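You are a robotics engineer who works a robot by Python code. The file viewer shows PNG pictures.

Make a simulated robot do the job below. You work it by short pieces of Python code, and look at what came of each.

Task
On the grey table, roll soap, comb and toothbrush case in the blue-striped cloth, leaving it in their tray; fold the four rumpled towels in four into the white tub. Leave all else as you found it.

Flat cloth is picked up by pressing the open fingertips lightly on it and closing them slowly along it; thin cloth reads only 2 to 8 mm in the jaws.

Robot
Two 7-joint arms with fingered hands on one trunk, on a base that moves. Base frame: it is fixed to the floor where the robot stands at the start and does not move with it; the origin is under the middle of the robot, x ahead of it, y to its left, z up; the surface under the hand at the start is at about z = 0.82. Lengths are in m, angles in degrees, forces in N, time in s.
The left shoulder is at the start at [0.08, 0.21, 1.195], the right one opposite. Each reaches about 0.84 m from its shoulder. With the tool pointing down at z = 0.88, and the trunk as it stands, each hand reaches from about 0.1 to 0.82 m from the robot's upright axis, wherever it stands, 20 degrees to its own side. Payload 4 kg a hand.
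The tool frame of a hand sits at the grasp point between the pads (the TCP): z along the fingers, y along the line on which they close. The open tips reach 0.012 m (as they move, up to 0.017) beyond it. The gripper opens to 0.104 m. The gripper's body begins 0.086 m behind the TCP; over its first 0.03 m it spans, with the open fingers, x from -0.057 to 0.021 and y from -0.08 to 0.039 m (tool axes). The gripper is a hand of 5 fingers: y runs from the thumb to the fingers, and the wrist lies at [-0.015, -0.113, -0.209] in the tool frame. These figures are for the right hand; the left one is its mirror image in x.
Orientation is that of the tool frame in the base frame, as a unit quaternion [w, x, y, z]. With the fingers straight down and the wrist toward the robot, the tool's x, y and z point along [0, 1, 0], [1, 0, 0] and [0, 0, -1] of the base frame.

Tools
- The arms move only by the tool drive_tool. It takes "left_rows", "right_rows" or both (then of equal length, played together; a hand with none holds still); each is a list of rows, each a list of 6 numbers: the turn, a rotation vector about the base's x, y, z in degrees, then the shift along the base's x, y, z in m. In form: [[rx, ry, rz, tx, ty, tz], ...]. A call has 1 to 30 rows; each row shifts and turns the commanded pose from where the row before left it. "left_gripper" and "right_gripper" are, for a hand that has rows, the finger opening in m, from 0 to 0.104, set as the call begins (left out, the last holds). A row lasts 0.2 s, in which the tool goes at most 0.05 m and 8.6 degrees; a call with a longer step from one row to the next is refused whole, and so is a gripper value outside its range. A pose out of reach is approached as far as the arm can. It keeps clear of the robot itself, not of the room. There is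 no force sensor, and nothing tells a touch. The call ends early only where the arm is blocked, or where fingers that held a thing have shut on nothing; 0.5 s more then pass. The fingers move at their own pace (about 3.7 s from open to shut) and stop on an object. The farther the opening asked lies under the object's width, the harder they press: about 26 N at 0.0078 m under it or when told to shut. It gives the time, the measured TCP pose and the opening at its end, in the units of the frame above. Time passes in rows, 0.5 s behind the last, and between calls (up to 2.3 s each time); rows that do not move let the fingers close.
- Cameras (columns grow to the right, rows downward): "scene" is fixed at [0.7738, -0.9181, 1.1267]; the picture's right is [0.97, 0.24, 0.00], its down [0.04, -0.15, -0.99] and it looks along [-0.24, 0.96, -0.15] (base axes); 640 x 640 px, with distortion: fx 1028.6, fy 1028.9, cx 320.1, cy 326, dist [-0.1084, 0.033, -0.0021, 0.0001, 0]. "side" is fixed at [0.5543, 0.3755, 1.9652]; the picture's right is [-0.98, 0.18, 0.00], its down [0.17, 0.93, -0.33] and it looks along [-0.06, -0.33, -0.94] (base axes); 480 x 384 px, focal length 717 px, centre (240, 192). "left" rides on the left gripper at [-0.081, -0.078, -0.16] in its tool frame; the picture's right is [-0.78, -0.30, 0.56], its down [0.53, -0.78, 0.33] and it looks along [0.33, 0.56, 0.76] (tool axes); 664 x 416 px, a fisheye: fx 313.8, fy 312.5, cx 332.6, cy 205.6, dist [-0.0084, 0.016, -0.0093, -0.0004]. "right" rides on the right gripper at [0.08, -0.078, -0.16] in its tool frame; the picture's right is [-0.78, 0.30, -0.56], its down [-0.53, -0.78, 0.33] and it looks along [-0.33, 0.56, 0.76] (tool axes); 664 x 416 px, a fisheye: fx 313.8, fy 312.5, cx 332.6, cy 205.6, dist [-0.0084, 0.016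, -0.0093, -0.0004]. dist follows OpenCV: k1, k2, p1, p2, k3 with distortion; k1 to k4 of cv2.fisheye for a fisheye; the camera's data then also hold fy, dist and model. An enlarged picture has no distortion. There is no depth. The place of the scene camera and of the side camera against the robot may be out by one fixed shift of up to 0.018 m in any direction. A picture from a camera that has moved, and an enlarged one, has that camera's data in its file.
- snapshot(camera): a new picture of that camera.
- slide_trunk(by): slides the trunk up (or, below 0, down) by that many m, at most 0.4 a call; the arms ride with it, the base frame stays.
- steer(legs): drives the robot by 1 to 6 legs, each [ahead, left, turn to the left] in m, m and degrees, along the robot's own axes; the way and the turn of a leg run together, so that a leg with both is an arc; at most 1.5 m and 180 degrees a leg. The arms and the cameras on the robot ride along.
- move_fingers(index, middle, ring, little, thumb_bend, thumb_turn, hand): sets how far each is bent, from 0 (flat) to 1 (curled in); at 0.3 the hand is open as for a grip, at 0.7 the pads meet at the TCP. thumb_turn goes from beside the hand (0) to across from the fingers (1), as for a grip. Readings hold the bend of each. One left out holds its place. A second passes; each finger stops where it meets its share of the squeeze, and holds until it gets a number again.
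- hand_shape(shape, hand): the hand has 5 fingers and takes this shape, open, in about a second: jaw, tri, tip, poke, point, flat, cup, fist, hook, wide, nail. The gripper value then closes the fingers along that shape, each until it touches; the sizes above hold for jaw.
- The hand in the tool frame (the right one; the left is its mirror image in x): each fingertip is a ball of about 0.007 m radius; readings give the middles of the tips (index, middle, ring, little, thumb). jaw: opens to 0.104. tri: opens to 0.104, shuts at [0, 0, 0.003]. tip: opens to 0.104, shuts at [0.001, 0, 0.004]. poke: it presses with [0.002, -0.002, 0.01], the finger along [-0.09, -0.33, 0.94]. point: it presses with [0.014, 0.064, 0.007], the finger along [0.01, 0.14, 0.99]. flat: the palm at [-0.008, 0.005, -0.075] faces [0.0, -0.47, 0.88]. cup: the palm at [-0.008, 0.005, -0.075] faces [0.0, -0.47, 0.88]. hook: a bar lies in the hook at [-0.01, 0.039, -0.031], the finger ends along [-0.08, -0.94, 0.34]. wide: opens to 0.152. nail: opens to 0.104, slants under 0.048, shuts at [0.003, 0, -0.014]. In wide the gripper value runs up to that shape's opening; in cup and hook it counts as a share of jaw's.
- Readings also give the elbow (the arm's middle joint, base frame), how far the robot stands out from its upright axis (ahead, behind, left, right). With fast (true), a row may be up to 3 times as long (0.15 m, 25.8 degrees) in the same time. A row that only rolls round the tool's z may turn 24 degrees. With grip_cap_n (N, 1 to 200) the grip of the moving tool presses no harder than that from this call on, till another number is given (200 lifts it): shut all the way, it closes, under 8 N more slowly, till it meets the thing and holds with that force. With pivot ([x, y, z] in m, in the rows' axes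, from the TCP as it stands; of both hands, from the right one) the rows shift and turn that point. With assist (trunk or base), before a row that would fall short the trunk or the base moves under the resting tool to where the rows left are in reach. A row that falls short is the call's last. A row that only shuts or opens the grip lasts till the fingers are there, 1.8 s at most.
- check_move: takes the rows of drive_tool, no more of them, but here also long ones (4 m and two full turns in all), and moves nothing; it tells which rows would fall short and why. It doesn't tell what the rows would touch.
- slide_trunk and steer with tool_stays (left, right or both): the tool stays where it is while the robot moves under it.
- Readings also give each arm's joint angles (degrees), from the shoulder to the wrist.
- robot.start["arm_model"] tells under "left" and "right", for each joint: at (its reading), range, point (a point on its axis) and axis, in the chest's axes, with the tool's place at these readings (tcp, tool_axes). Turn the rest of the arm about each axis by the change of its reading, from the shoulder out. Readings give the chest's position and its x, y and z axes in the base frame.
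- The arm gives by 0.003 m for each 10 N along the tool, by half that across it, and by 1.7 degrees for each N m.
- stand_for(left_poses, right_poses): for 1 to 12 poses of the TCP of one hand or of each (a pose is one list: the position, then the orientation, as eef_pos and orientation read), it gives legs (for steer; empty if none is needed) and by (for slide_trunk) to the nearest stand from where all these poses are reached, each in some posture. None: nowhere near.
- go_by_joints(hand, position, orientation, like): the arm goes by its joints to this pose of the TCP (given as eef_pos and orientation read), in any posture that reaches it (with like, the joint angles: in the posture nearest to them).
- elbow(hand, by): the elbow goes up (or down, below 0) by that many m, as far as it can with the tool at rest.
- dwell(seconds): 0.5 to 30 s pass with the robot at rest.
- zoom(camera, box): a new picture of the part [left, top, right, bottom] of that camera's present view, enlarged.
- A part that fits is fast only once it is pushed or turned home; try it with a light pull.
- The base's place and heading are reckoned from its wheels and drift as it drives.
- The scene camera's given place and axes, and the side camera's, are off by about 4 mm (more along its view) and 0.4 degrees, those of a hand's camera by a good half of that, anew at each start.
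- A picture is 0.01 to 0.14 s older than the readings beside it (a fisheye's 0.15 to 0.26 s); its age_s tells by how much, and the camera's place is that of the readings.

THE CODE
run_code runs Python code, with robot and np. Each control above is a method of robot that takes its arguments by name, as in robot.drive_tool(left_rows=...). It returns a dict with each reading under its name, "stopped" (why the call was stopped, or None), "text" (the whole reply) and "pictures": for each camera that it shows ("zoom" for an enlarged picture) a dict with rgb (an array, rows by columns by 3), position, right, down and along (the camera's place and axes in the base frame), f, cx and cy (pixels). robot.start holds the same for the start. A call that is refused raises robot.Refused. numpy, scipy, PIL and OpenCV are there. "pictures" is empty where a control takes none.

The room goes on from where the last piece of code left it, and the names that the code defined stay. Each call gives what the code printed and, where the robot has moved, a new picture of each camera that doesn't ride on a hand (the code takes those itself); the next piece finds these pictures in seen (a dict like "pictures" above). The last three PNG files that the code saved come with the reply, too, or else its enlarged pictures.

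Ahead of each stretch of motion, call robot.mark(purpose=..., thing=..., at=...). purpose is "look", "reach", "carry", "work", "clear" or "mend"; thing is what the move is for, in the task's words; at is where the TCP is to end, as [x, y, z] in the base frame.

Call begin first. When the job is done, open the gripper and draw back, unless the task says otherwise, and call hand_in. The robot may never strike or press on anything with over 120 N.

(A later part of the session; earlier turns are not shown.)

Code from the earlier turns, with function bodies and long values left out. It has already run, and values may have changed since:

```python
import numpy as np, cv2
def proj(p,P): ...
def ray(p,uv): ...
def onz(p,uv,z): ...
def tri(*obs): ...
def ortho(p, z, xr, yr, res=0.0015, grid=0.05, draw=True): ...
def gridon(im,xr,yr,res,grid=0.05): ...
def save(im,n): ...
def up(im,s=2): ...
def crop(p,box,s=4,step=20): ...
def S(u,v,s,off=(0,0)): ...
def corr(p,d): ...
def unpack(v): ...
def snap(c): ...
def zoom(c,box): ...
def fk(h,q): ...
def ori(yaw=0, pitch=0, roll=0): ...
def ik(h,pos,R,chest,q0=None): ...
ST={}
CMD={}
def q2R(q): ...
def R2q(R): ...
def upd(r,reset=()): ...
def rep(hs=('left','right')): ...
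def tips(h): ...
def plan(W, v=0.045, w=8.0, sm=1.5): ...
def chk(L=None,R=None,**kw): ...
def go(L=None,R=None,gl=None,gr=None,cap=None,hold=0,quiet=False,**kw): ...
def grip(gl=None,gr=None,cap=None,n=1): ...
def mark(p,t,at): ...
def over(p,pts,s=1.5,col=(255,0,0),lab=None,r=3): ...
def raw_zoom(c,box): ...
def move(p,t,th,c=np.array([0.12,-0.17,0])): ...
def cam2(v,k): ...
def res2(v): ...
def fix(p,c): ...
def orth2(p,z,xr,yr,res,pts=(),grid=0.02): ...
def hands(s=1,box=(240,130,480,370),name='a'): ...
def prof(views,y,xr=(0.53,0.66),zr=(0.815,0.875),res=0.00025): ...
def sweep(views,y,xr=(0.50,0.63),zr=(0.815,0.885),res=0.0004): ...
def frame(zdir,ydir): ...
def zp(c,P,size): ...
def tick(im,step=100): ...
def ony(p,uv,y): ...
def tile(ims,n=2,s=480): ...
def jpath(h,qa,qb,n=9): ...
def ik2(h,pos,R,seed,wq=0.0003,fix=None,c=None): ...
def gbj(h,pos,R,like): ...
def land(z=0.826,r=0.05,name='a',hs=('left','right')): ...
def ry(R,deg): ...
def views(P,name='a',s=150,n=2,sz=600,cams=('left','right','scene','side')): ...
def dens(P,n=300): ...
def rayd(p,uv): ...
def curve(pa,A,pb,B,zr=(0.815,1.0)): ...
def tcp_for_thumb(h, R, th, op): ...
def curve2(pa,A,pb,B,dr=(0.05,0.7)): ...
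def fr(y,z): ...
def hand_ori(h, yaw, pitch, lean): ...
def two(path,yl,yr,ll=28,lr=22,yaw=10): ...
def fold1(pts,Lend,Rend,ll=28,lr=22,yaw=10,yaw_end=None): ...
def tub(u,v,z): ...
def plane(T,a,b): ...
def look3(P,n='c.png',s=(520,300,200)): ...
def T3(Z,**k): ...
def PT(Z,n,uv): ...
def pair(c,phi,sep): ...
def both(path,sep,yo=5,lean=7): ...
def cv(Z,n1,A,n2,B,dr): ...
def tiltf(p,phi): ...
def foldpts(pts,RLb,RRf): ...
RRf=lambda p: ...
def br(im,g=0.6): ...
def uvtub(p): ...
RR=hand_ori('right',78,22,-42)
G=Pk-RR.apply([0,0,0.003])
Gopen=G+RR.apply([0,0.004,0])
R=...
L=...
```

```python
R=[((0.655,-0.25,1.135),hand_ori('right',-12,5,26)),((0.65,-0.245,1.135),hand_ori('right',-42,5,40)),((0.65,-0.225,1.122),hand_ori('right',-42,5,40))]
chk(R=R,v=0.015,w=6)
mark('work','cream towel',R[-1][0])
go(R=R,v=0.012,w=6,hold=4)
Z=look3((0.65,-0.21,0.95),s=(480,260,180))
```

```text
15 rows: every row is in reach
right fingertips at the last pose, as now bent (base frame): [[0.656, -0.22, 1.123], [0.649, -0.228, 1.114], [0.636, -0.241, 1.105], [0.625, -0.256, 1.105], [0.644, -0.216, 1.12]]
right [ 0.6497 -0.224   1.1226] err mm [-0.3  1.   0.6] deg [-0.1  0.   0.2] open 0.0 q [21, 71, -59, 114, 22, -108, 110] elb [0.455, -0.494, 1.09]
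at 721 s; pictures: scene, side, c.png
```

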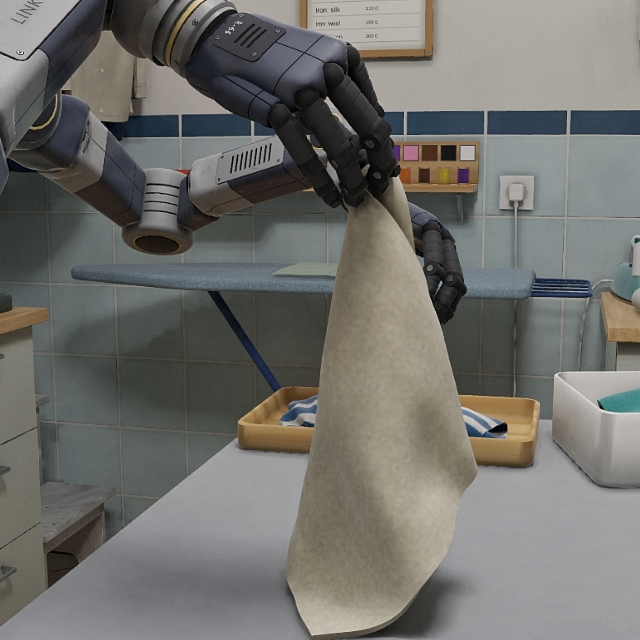

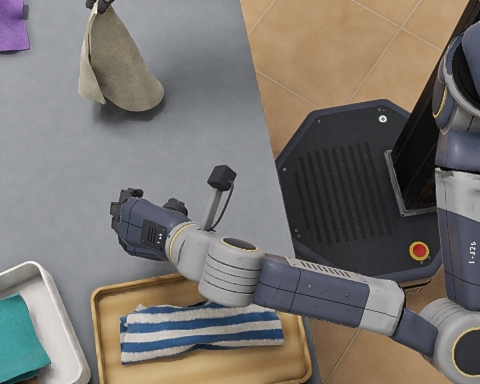

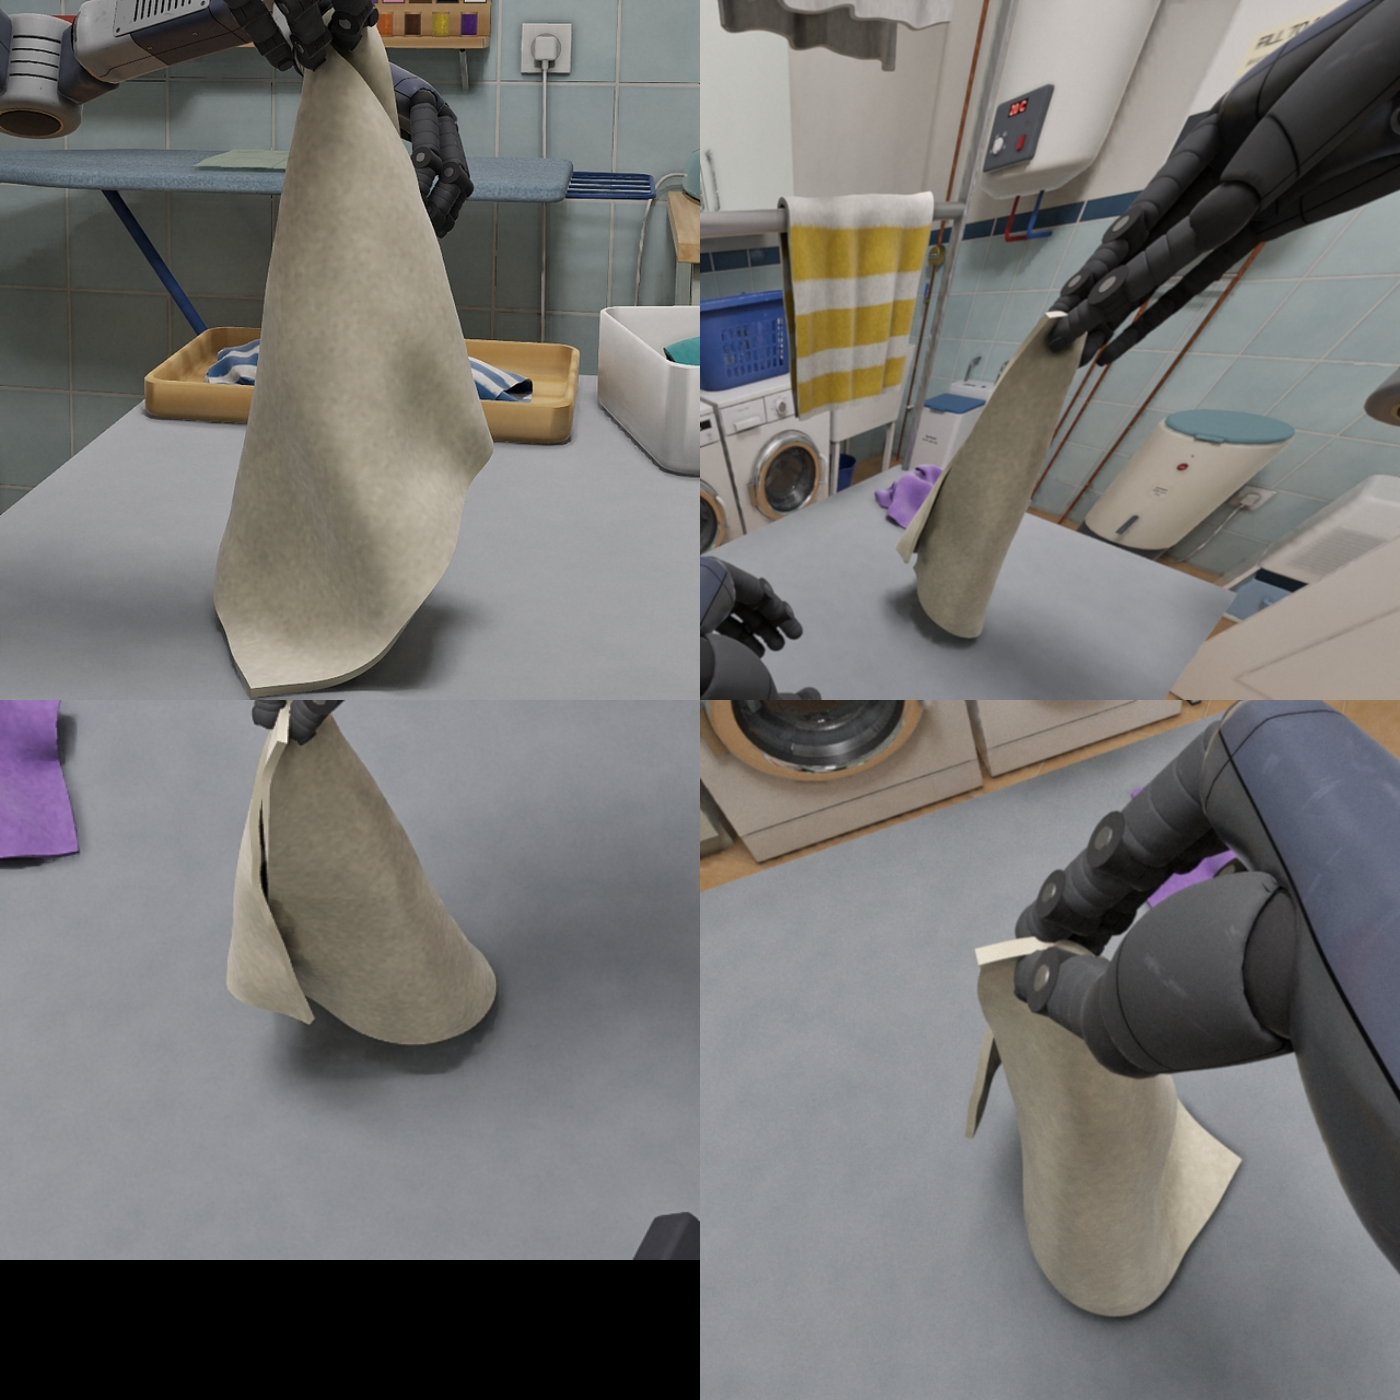

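```python
Z=look3((0.675,-0.185,0.91),s=(200,80,70))
```

```text
at 722 s; pictures: c.png
```

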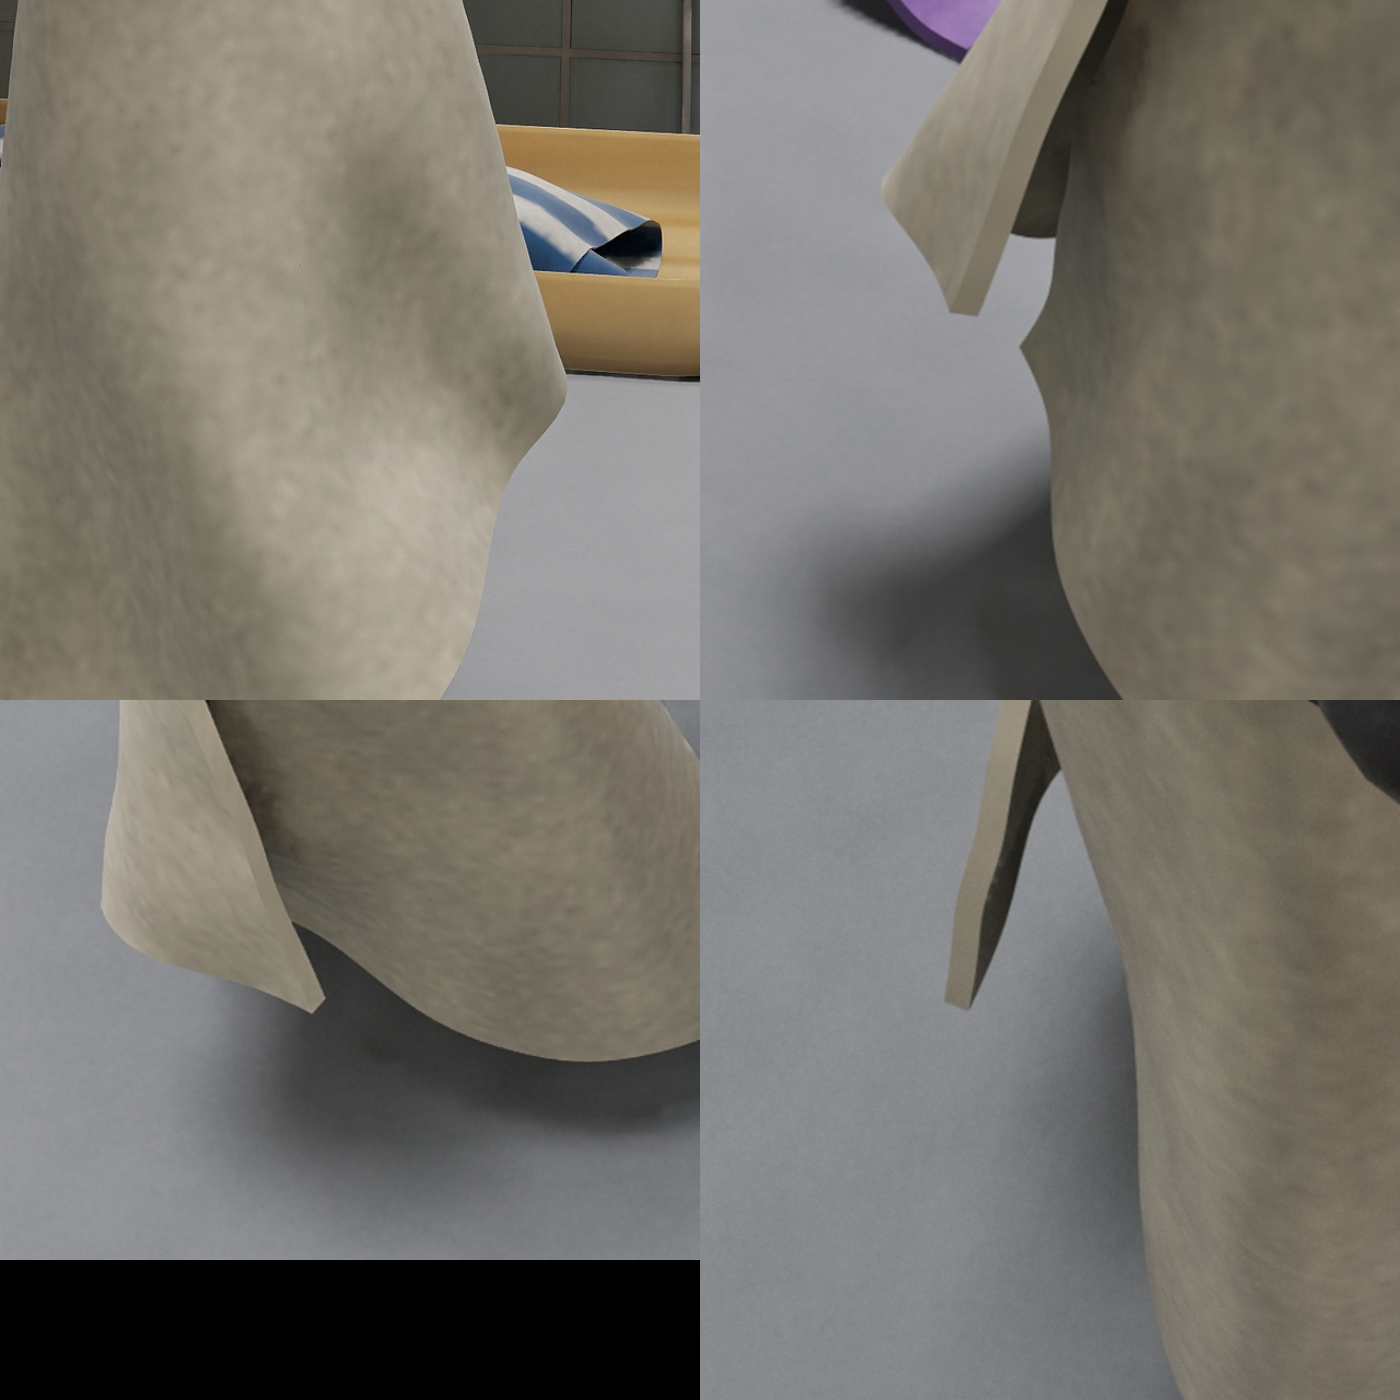

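```python
M=T3(Z,b=(964,314),c=(318,1005),d=(957,1005))
print('top'); te=cv(Z,'d',[(965,930),(975,865),(992,800),(1015,710)],'b',[(964,314),(990,230),(1020,150),(1060,65),(1092,5)],(0.25,0.45))
print('low'); le=cv(Z,'c',[(270,993),(210,974),(150,958),(105,915)],'b',[(950,312),(930,265),(905,232),(882,195)],(1.05,1.3))
print('inner low'); cv(Z,'c',[(300,925),(380,980),(470,1035)],'b',[(1020,347),(1048,420),(1052,520),(1065,600),(1120,695)],(1.05,1.3))
```

```text
[ 0.6797 -0.1706  0.9288] [0.001  0.0015 0.0009]
top
(251.3714285714286, 218.17142857142858) [ 0.6814 -0.1758  0.9519] 0.3
(260.8571428571429, 156.51428571428573) [ 0.6805 -0.1813  0.9757] 0.4
(276.98285714285714, 94.85714285714286) [ 0.6889 -0.1866  0.975 ] 37.5
(298.8, 9.485714285714286) [ 0.7021 -0.1944  0.9721] 92.4
low
(185.14285714285714, 200.9142857142857) [ 0.6909 -0.182   0.9184] 0.1
(144.0, 187.8857142857143) [ 0.7023 -0.1886  0.9181] 0.1
(102.85714285714286, 176.9142857142857) [ 0.7139 -0.1946  0.9176] 0.2
(72.0, 147.42857142857142) [ 0.7261 -0.221   0.8903] 0.2
inner low
(205.71428571428572, 154.28571428571428) [ 0.6887 -0.222   0.8706] 0.3
(260.57142857142856, 192.0) [ 0.6754 -0.2151  0.8536] 0.2
(322.2857142857143, 229.71428571428572) [ 0.6575 -0.1951  0.8605] 0.3
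at 722 s; pictures: none, as the robot has not moved
```

```python
RL=hand_ori('left',-32,0,66)
G=np.array([0.6905,-0.1805,0.9425])
pre=G-RL.apply([0,0,0.045])
W=[((0.64,-0.07,0.985),hand_ori('left',-8,3,50)),(pre,RL)]
chk(L=W+[(G,RL)],v=0.03,w=7)
mark('reach','cream towel',G)
go(L=W,v=0.03,w=7,gl=0.038)
Z=look3((0.68,-0.175,0.935),s=(200,130,80)); print(tips('left').round(4))
```

```text
12 rows: every row is in reach
left fingertips at the last pose, as now bent (base frame): [[0.714, -0.175, 0.947], [0.711, -0.169, 0.932], [0.705, -0.16, 0.919], [0.699, -0.144, 0.91], [0.669, -0.199, 0.942]]
left [ 0.6685 -0.1479  0.962 ] err mm [-0.2 -2.3  1.2] deg [-0.2 -0.1 -0.3] open 0.0361 q [47, 18, -75, 108, -4, -43, 97] elb [0.244, 0.12, 0.907]
[[ 0.6939 -0.1398  0.966 ]
 [ 0.6902 -0.1335  0.9504]
 [ 0.6855 -0.1253  0.9375]
 [ 0.6777 -0.1097  0.9287]
 [ 0.6463 -0.1644  0.9604]]
at 724 s; pictures: scene, side, c.png
```

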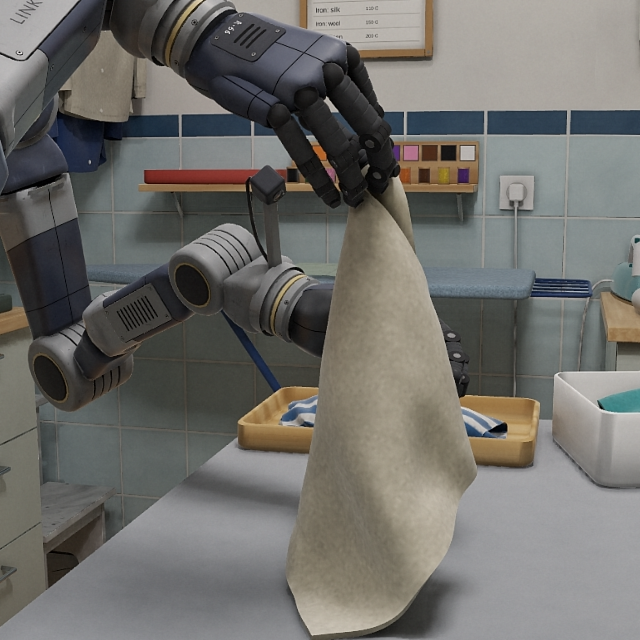

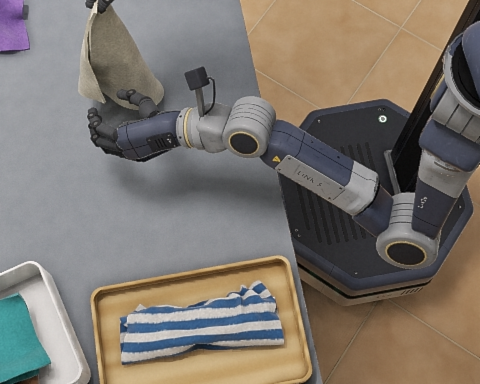

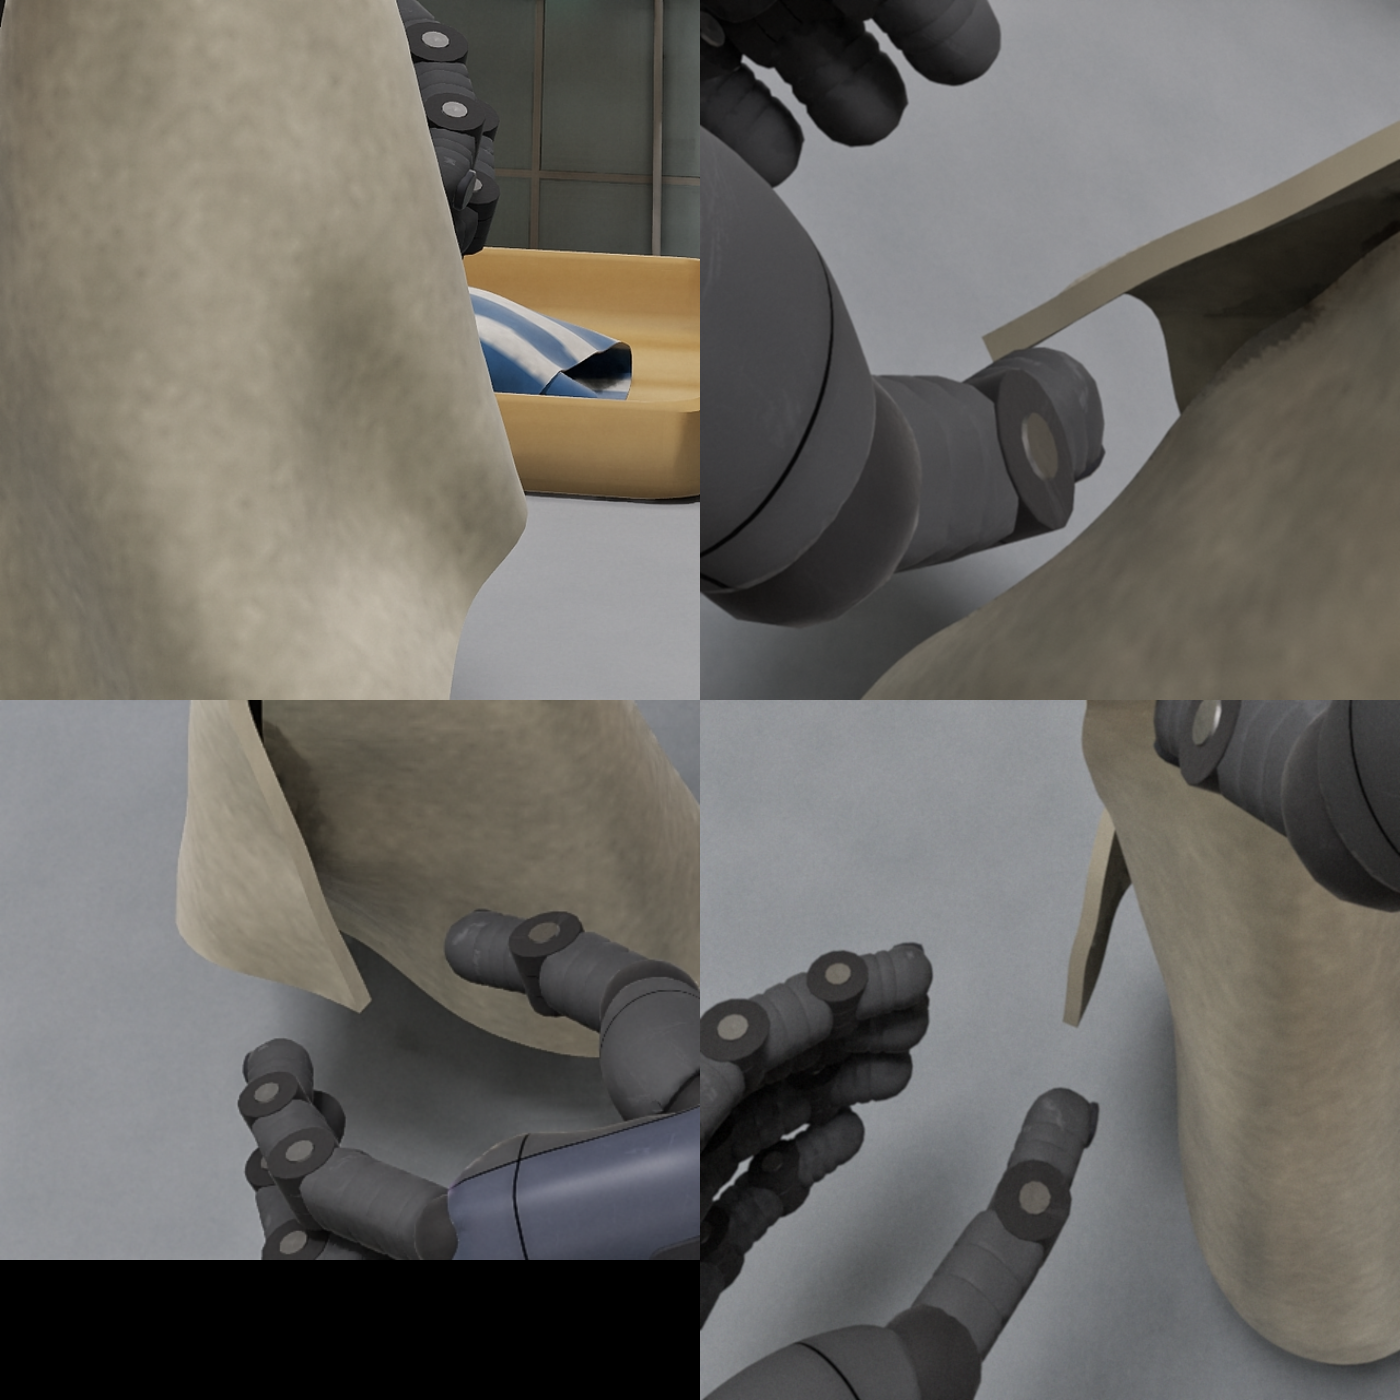

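```python
G=np.array([0.6935,-0.1805,0.9435])
go(L=[(G,RL)],v=0.012)
grip(gl=0.0,cap=20,n=3)
Z=look3((0.69,-0.18,0.94),s=(200,130,80)); print(ST['left_fingertips'], np.linalg.norm(np.array(ST['left_eef_pos'])-ST['right_eef_pos']))
```

```text
left [ 0.6934 -0.1826  0.9442] err mm [-0.1 -2.1  0.7] deg [-0.1 -0.  -0.3] open 0.0361 q [32, 22, -68, 98, -11, -41, 108] elb [0.28, 0.115, 0.914]
left [ 0.6934 -0.1825  0.9442] err mm [-0.1 -2.   0.7] deg [-0.1 -0.  -0.3] open 0.0 q [32, 22, -68, 98, -11, -41, 108] elb [0.28, 0.115, 0.914]
[[-0.0079, 0.0031, 0.004], [0.0119, 0.0, 0.0041], [0.028, 0.0001, 0.0003], [0.0417, 0.0019, -0.012], [-0.0013, -0.0095, 0.0052]] 0.1884551405507422
at 729 s; pictures: scene, side, c.png
```

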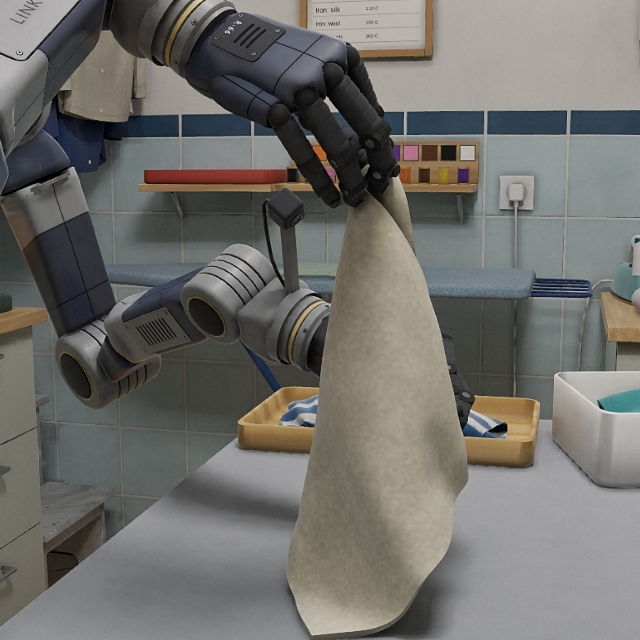

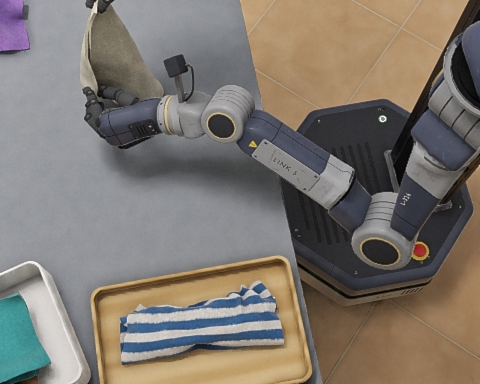

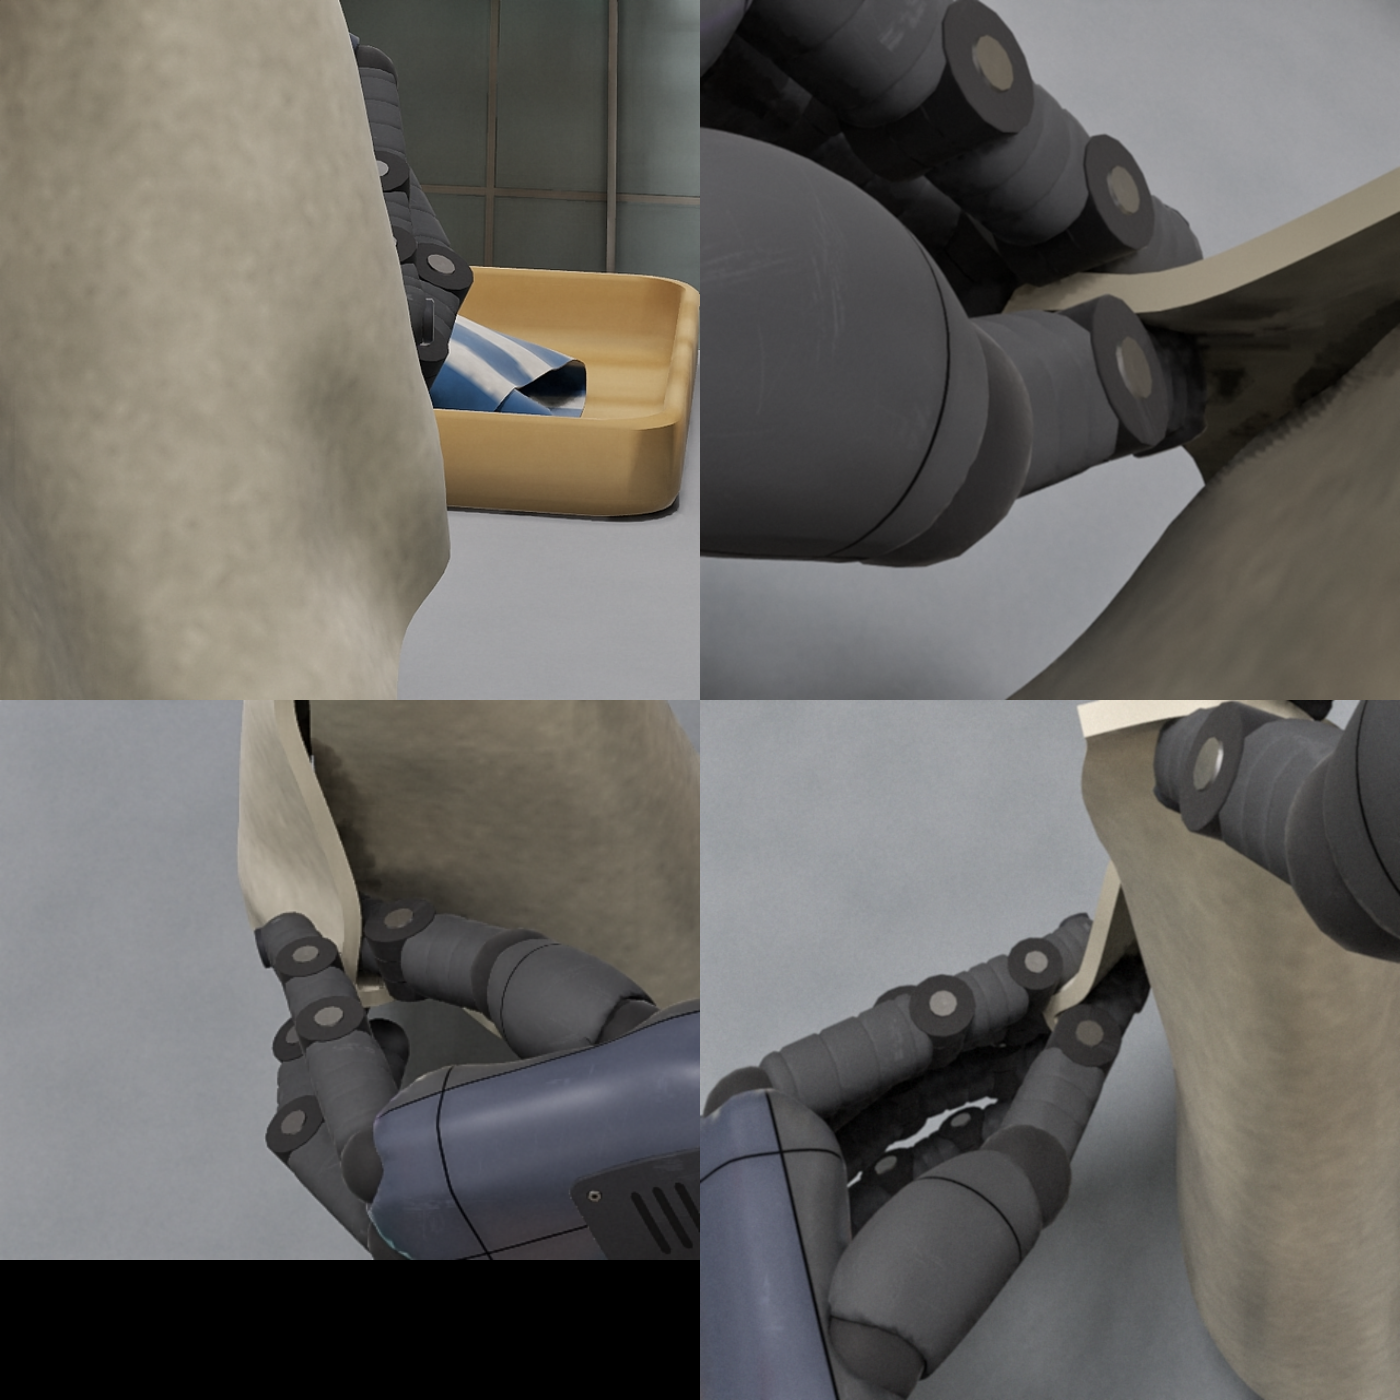

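```python
Rp=np.array([0.585,-0.275,1.115]); R0_=np.array(CMD['right'][0])
L=[];R=[]
for s,el,az,rad in [(0.2,-62,-38,0.186),(0.45,-45,-28,0.19),(0.75,-22,-18,0.197),(1,0,-10,0.203)]:
    r=R0_+(Rp-R0_)*s
    l=r+rad*np.array([-np.sin(np.radians(az))*np.cos(np.radians(el)),np.cos(np.radians(az))*np.cos(np.radians(el)),np.sin(np.radians(el))])
    L.append((l,hand_ori('left',-32+47*min(1,s*1.3),6*s,66-(66-30)*s))); R.append((r,hand_ori('right',-42+194*s,5*(1-s),40-65*s)))
chk(L=L,R=R,v=0.02,w=7.5)
q=ST['right_joint angles']; ql=ST['left_joint angles']
for (l,Rl),(r,Rr) in zip(L,R):
    q,e,el=ik2('right',r,Rr,q); ql,e2,el2=ik2('left',l,Rl,ql); print(q.round(),round(e,4),el.round(2),ql.round(),round(e2,4),el2.round(2))
```

```text
29 rows: every row is in reach
left fingertips at the last pose, as now bent (base frame): [[0.62, -0.086, 1.117], [0.623, -0.069, 1.107], [0.627, -0.054, 1.102], [0.634, -0.036, 1.106], [0.61, -0.078, 1.112]]
right fingertips at the last pose, as now bent (base frame): [[0.581, -0.276, 1.108], [0.587, -0.265, 1.113], [0.596, -0.251, 1.126], [0.598, -0.244, 1.143], [0.592, -0.278, 1.111]]
[ 31.  70. -48. 107.  51. -93.  63.] 0.0 [ 0.43 -0.53  1.08] [ 42.  38. -77.  99.  17. -42.  92.] 0.0 [0.32 0.18 0.96]
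[ 29.  73. -41.  91.  76. -96.   7.] 0.0 [ 0.44 -0.53  1.09] [ 47.  54. -77.  98.  53. -44.  63.] 0.0 [0.35 0.23 1.01]
[  25.   75.  -38.   80.   91. -109.  -53.] 0.0 [ 0.45 -0.51  1.1 ] [ 49.  65. -67.  96.  80. -60.  34.] 0.0 [0.36 0.26 1.06]
[  29.   81.  -50.   71.  115. -115. -104.] 0.0 [ 0.45 -0.53  1.14] [ 51.  78. -61. 104.  82. -69.  42.] 0.0 [0.37 0.28 1.12]
at 729 s; pictures: scene, side
```

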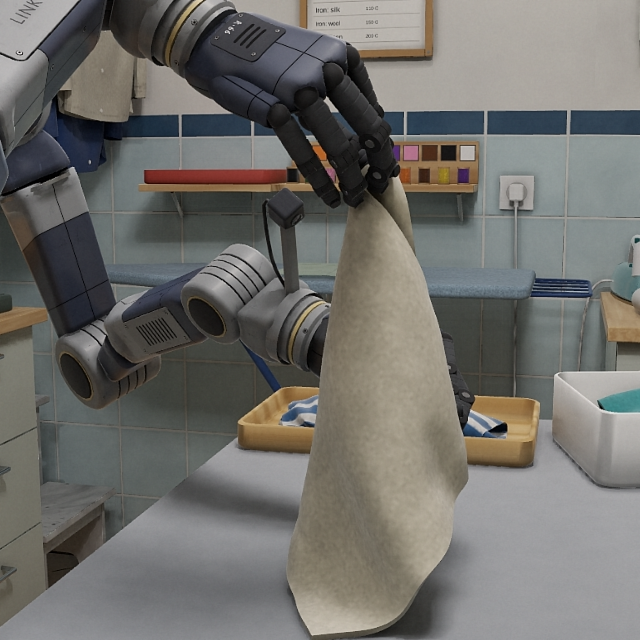

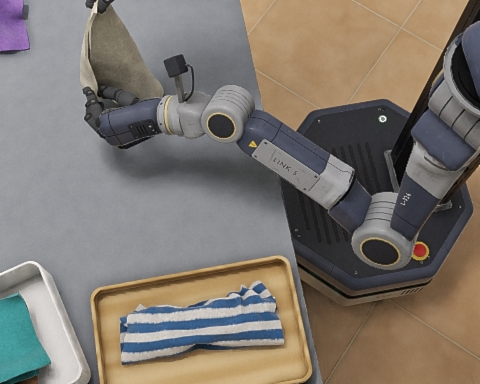

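```python
R[-1]=(R[-1][0],hand_ori('right',150,0,-30))
mark('work','cream towel',L[-1][0])
go(L=L,R=R,v=0.02,w=7.6,hold=0)
Z=look3((0.60,-0.17,1.0),s=(520,380,260))
```

```text
left [ 0.6199 -0.0765  1.1161] err mm [-0.4 -1.4  1.1] deg [-0.1  0.2  0. ] open 0.0 q [56, 89, -70, 105, 90, -58, 44] elb [0.353, 0.3, 1.18]
right [ 0.5852 -0.2751  1.1149] err mm [ 0.2 -0.1 -0.1] deg [-0.   0.2  0. ] open 0.0 q [36, 84, -58, 75, 123, -106, -108] elb [0.427, -0.568, 1.153]
at 735 s; pictures: scene, side, c.png
```

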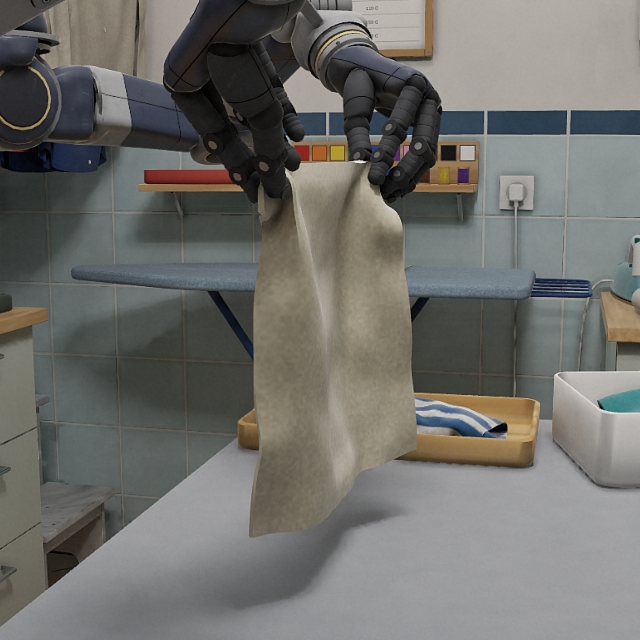

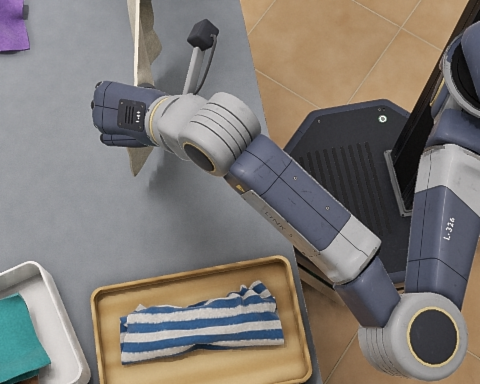

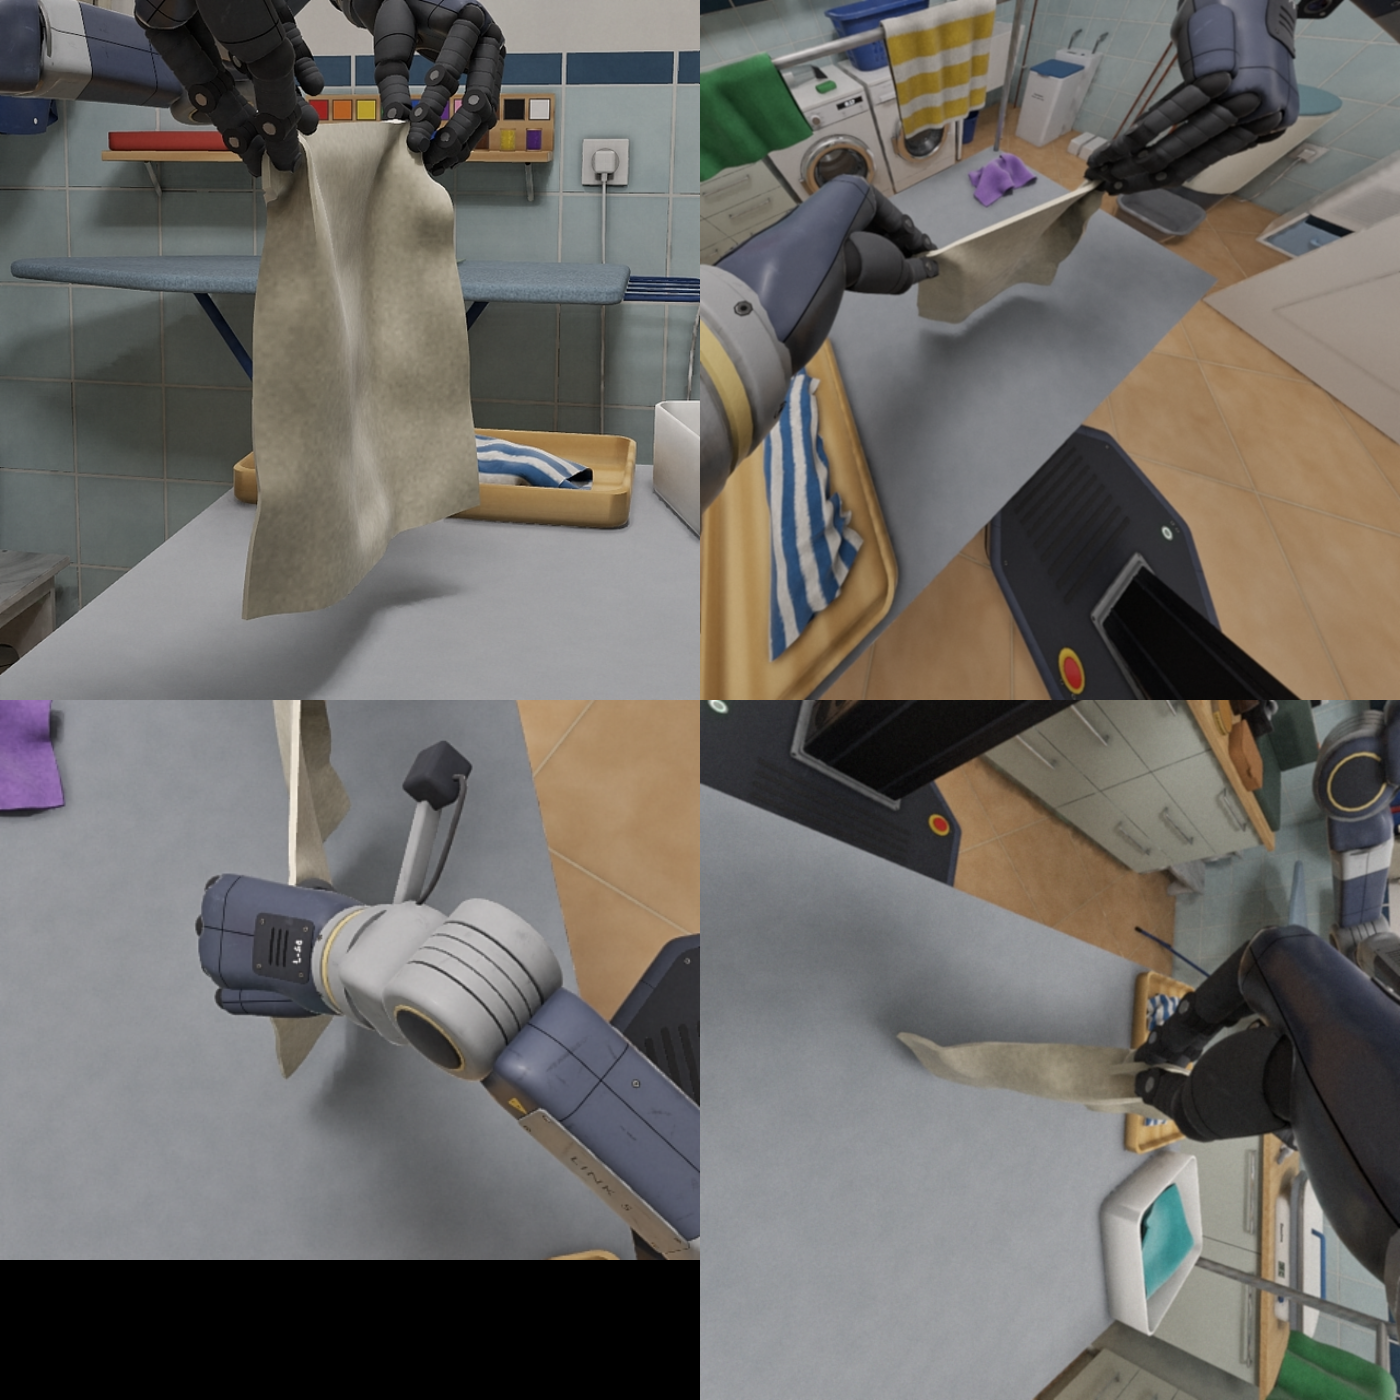

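```python
phi=-10; n=np.array([np.cos(np.radians(phi)),np.sin(np.radians(phi)),0])
RLb=hand_ori('left',16,0,28); sepLR=0.206
c0=np.array([0.56,-0.135,0])
L=[];R=[]
for s,z,p,lr_ in [(0,1.10,6,-32),(0.0,1.062,4,-33),(0.045,1.022,0,-35),(0.115,0.972,0,-37),(0.178,0.918,0,-38)]:
    l,r=pair(c0+s*n+[0,0,z],phi,sepLR)
    L.append((l,tiltf(p,phi)*RLb)); R.append((r,tiltf(4,phi)*hand_ori('right',152,0,lr_)))
chk(L=L,R=R,v=0.02,w=6)
mark('work','cream towel',L[-1][0])
go(L=L,R=R,v=[0.013,0.012,0.015,0.022,0.02],w=6,hold=1)
Z=look3((0.63,-0.15,0.86),s=(400,380,260))
```

```text
18 rows: every row is in reach
left fingertips at the last pose, as now bent (base frame): [[0.754, -0.076, 0.919], [0.755, -0.058, 0.91], [0.759, -0.043, 0.906], [0.766, -0.026, 0.91], [0.744, -0.067, 0.916]]
right fingertips at the last pose, as now bent (base frame): [[0.714, -0.269, 0.91], [0.72, -0.258, 0.919], [0.726, -0.248, 0.935], [0.725, -0.243, 0.953], [0.725, -0.27, 0.915]]
left [ 0.7529 -0.0657  0.9186] err mm [-0.3 -1.2  0.6] deg [-0.2  0.2 -0.4] open 0.0 q [36, 70, -80, 65, 89, -48, 12] elb [0.413, 0.226, 1.091]
right [ 0.7173 -0.2675  0.9174] err mm [-0.1 -0.2 -0.6] deg [-0.2  0.2  0.2] open 0.0 q [21, 72, -64, 35, 107, -97, -154] elb [0.456, -0.494, 1.093]
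at 742 s; pictures: scene, side, c.png
```

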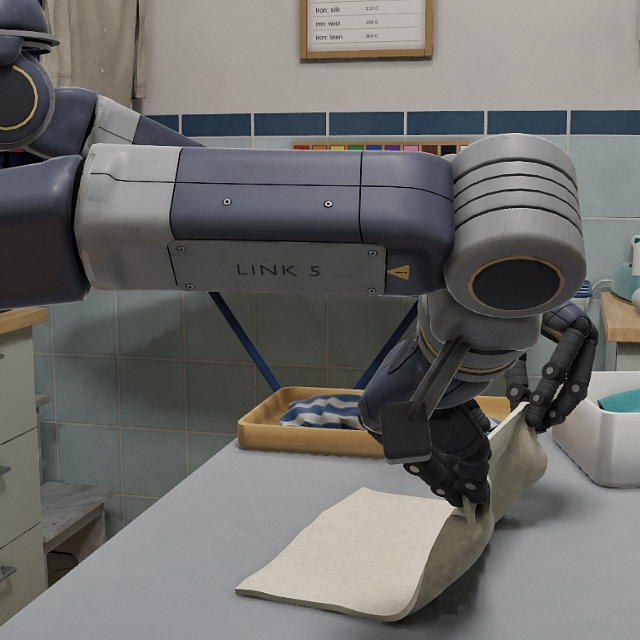

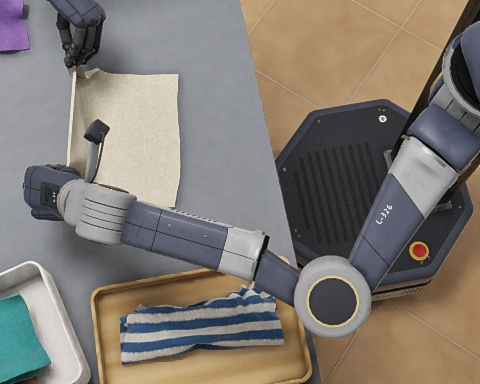

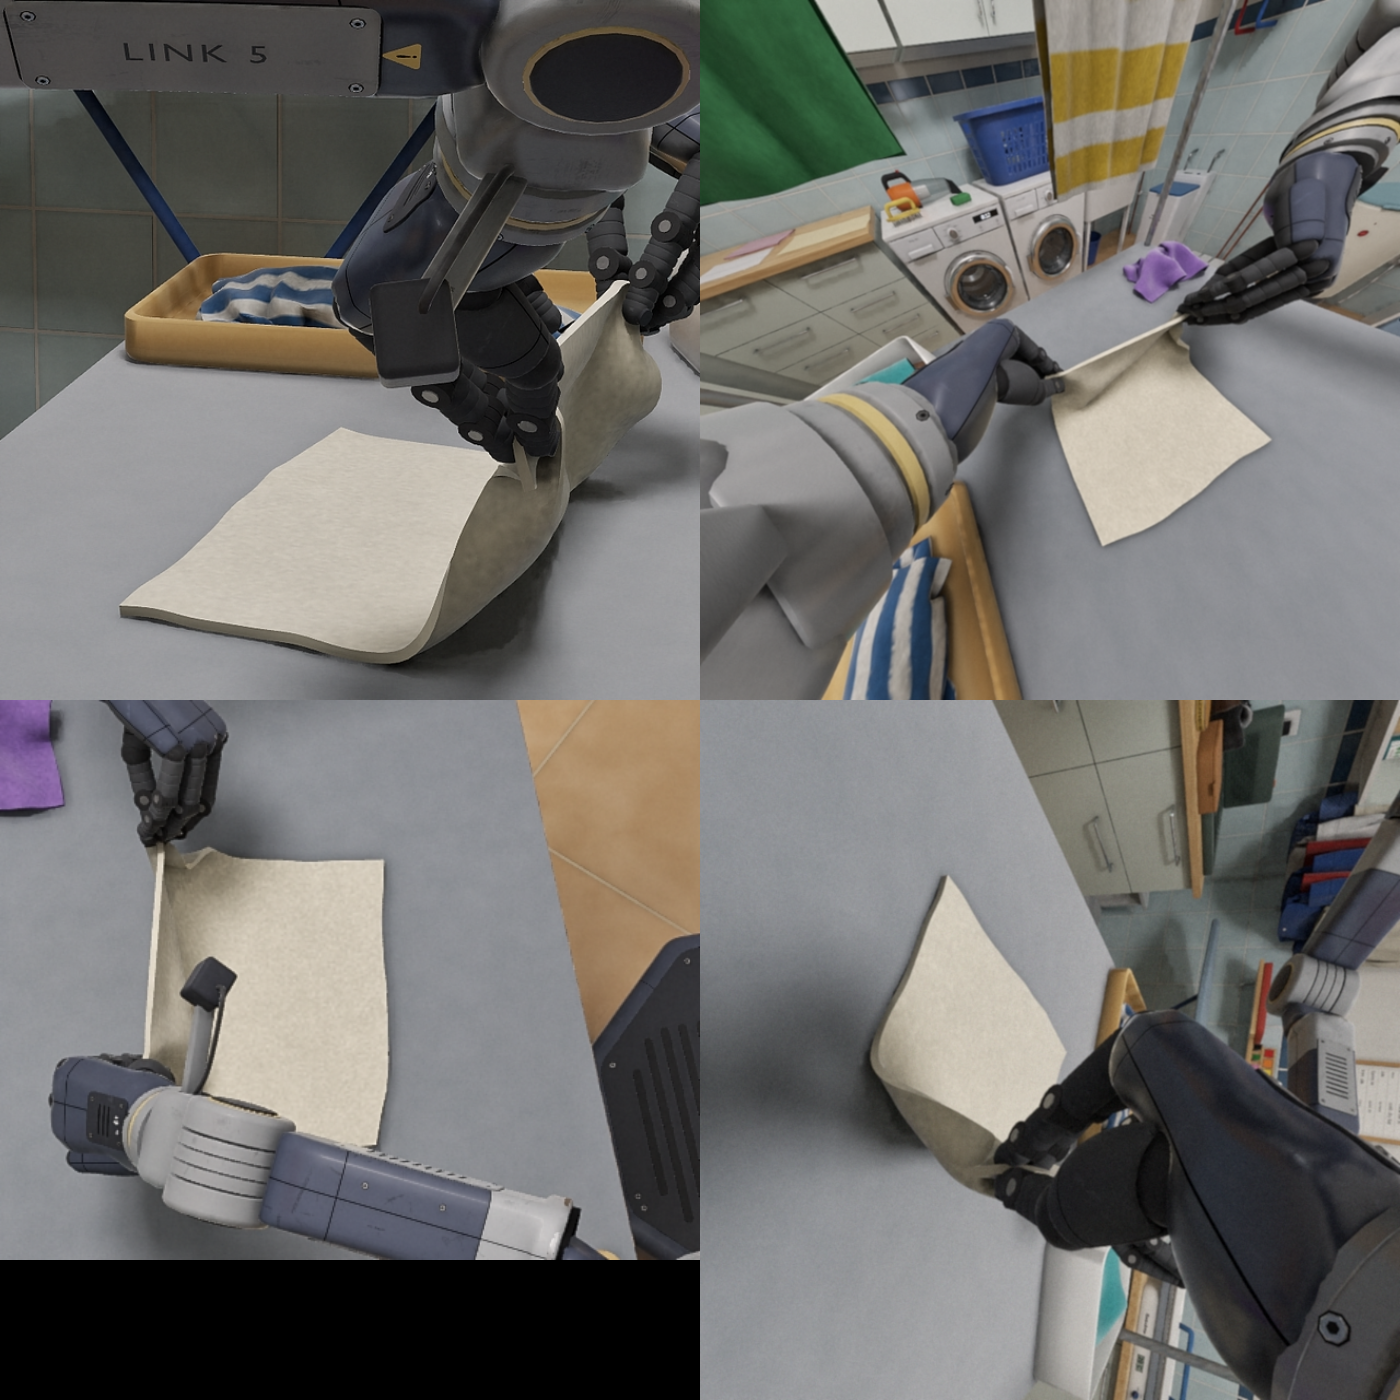

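```python
import inspect
print(T3(Z,c=(383,860), a=(120,607), d=(947,876), b=(1271,439)))
print(T3(Z,c=(377,1145), a=(341,428), b=(1103,545)))
rep()
Z=look3(np.array([0.64,-0.15,0.84]),'cr1')
```

```text
[ 0.5557 -0.2597  0.8245] [0.0006 0.0007 0.0012 0.001 ]
[ 0.55568862 -0.25971908  0.82448187]
[ 0.599  -0.0139  0.8285] [0.0002 0.0004 0.0003]
[ 0.59899206 -0.01388432  0.82851287]
left [ 0.7529 -0.0657  0.9186] err mm [-0.3 -1.2  0.6] deg [-0.2  0.2 -0.4] open 0.0 q [36, 70, -80, 65, 89, -48, 12] elb [0.413, 0.226, 1.091]
right [ 0.7173 -0.2675  0.9174] err mm [-0.1 -0.2 -0.6] deg [-0.2  0.2  0.2] open 0.0 q [21, 72, -64, 35, 107, -97, -154] elb [0.456, -0.494, 1.093]
at 742 s; pictures: cr1.png
```

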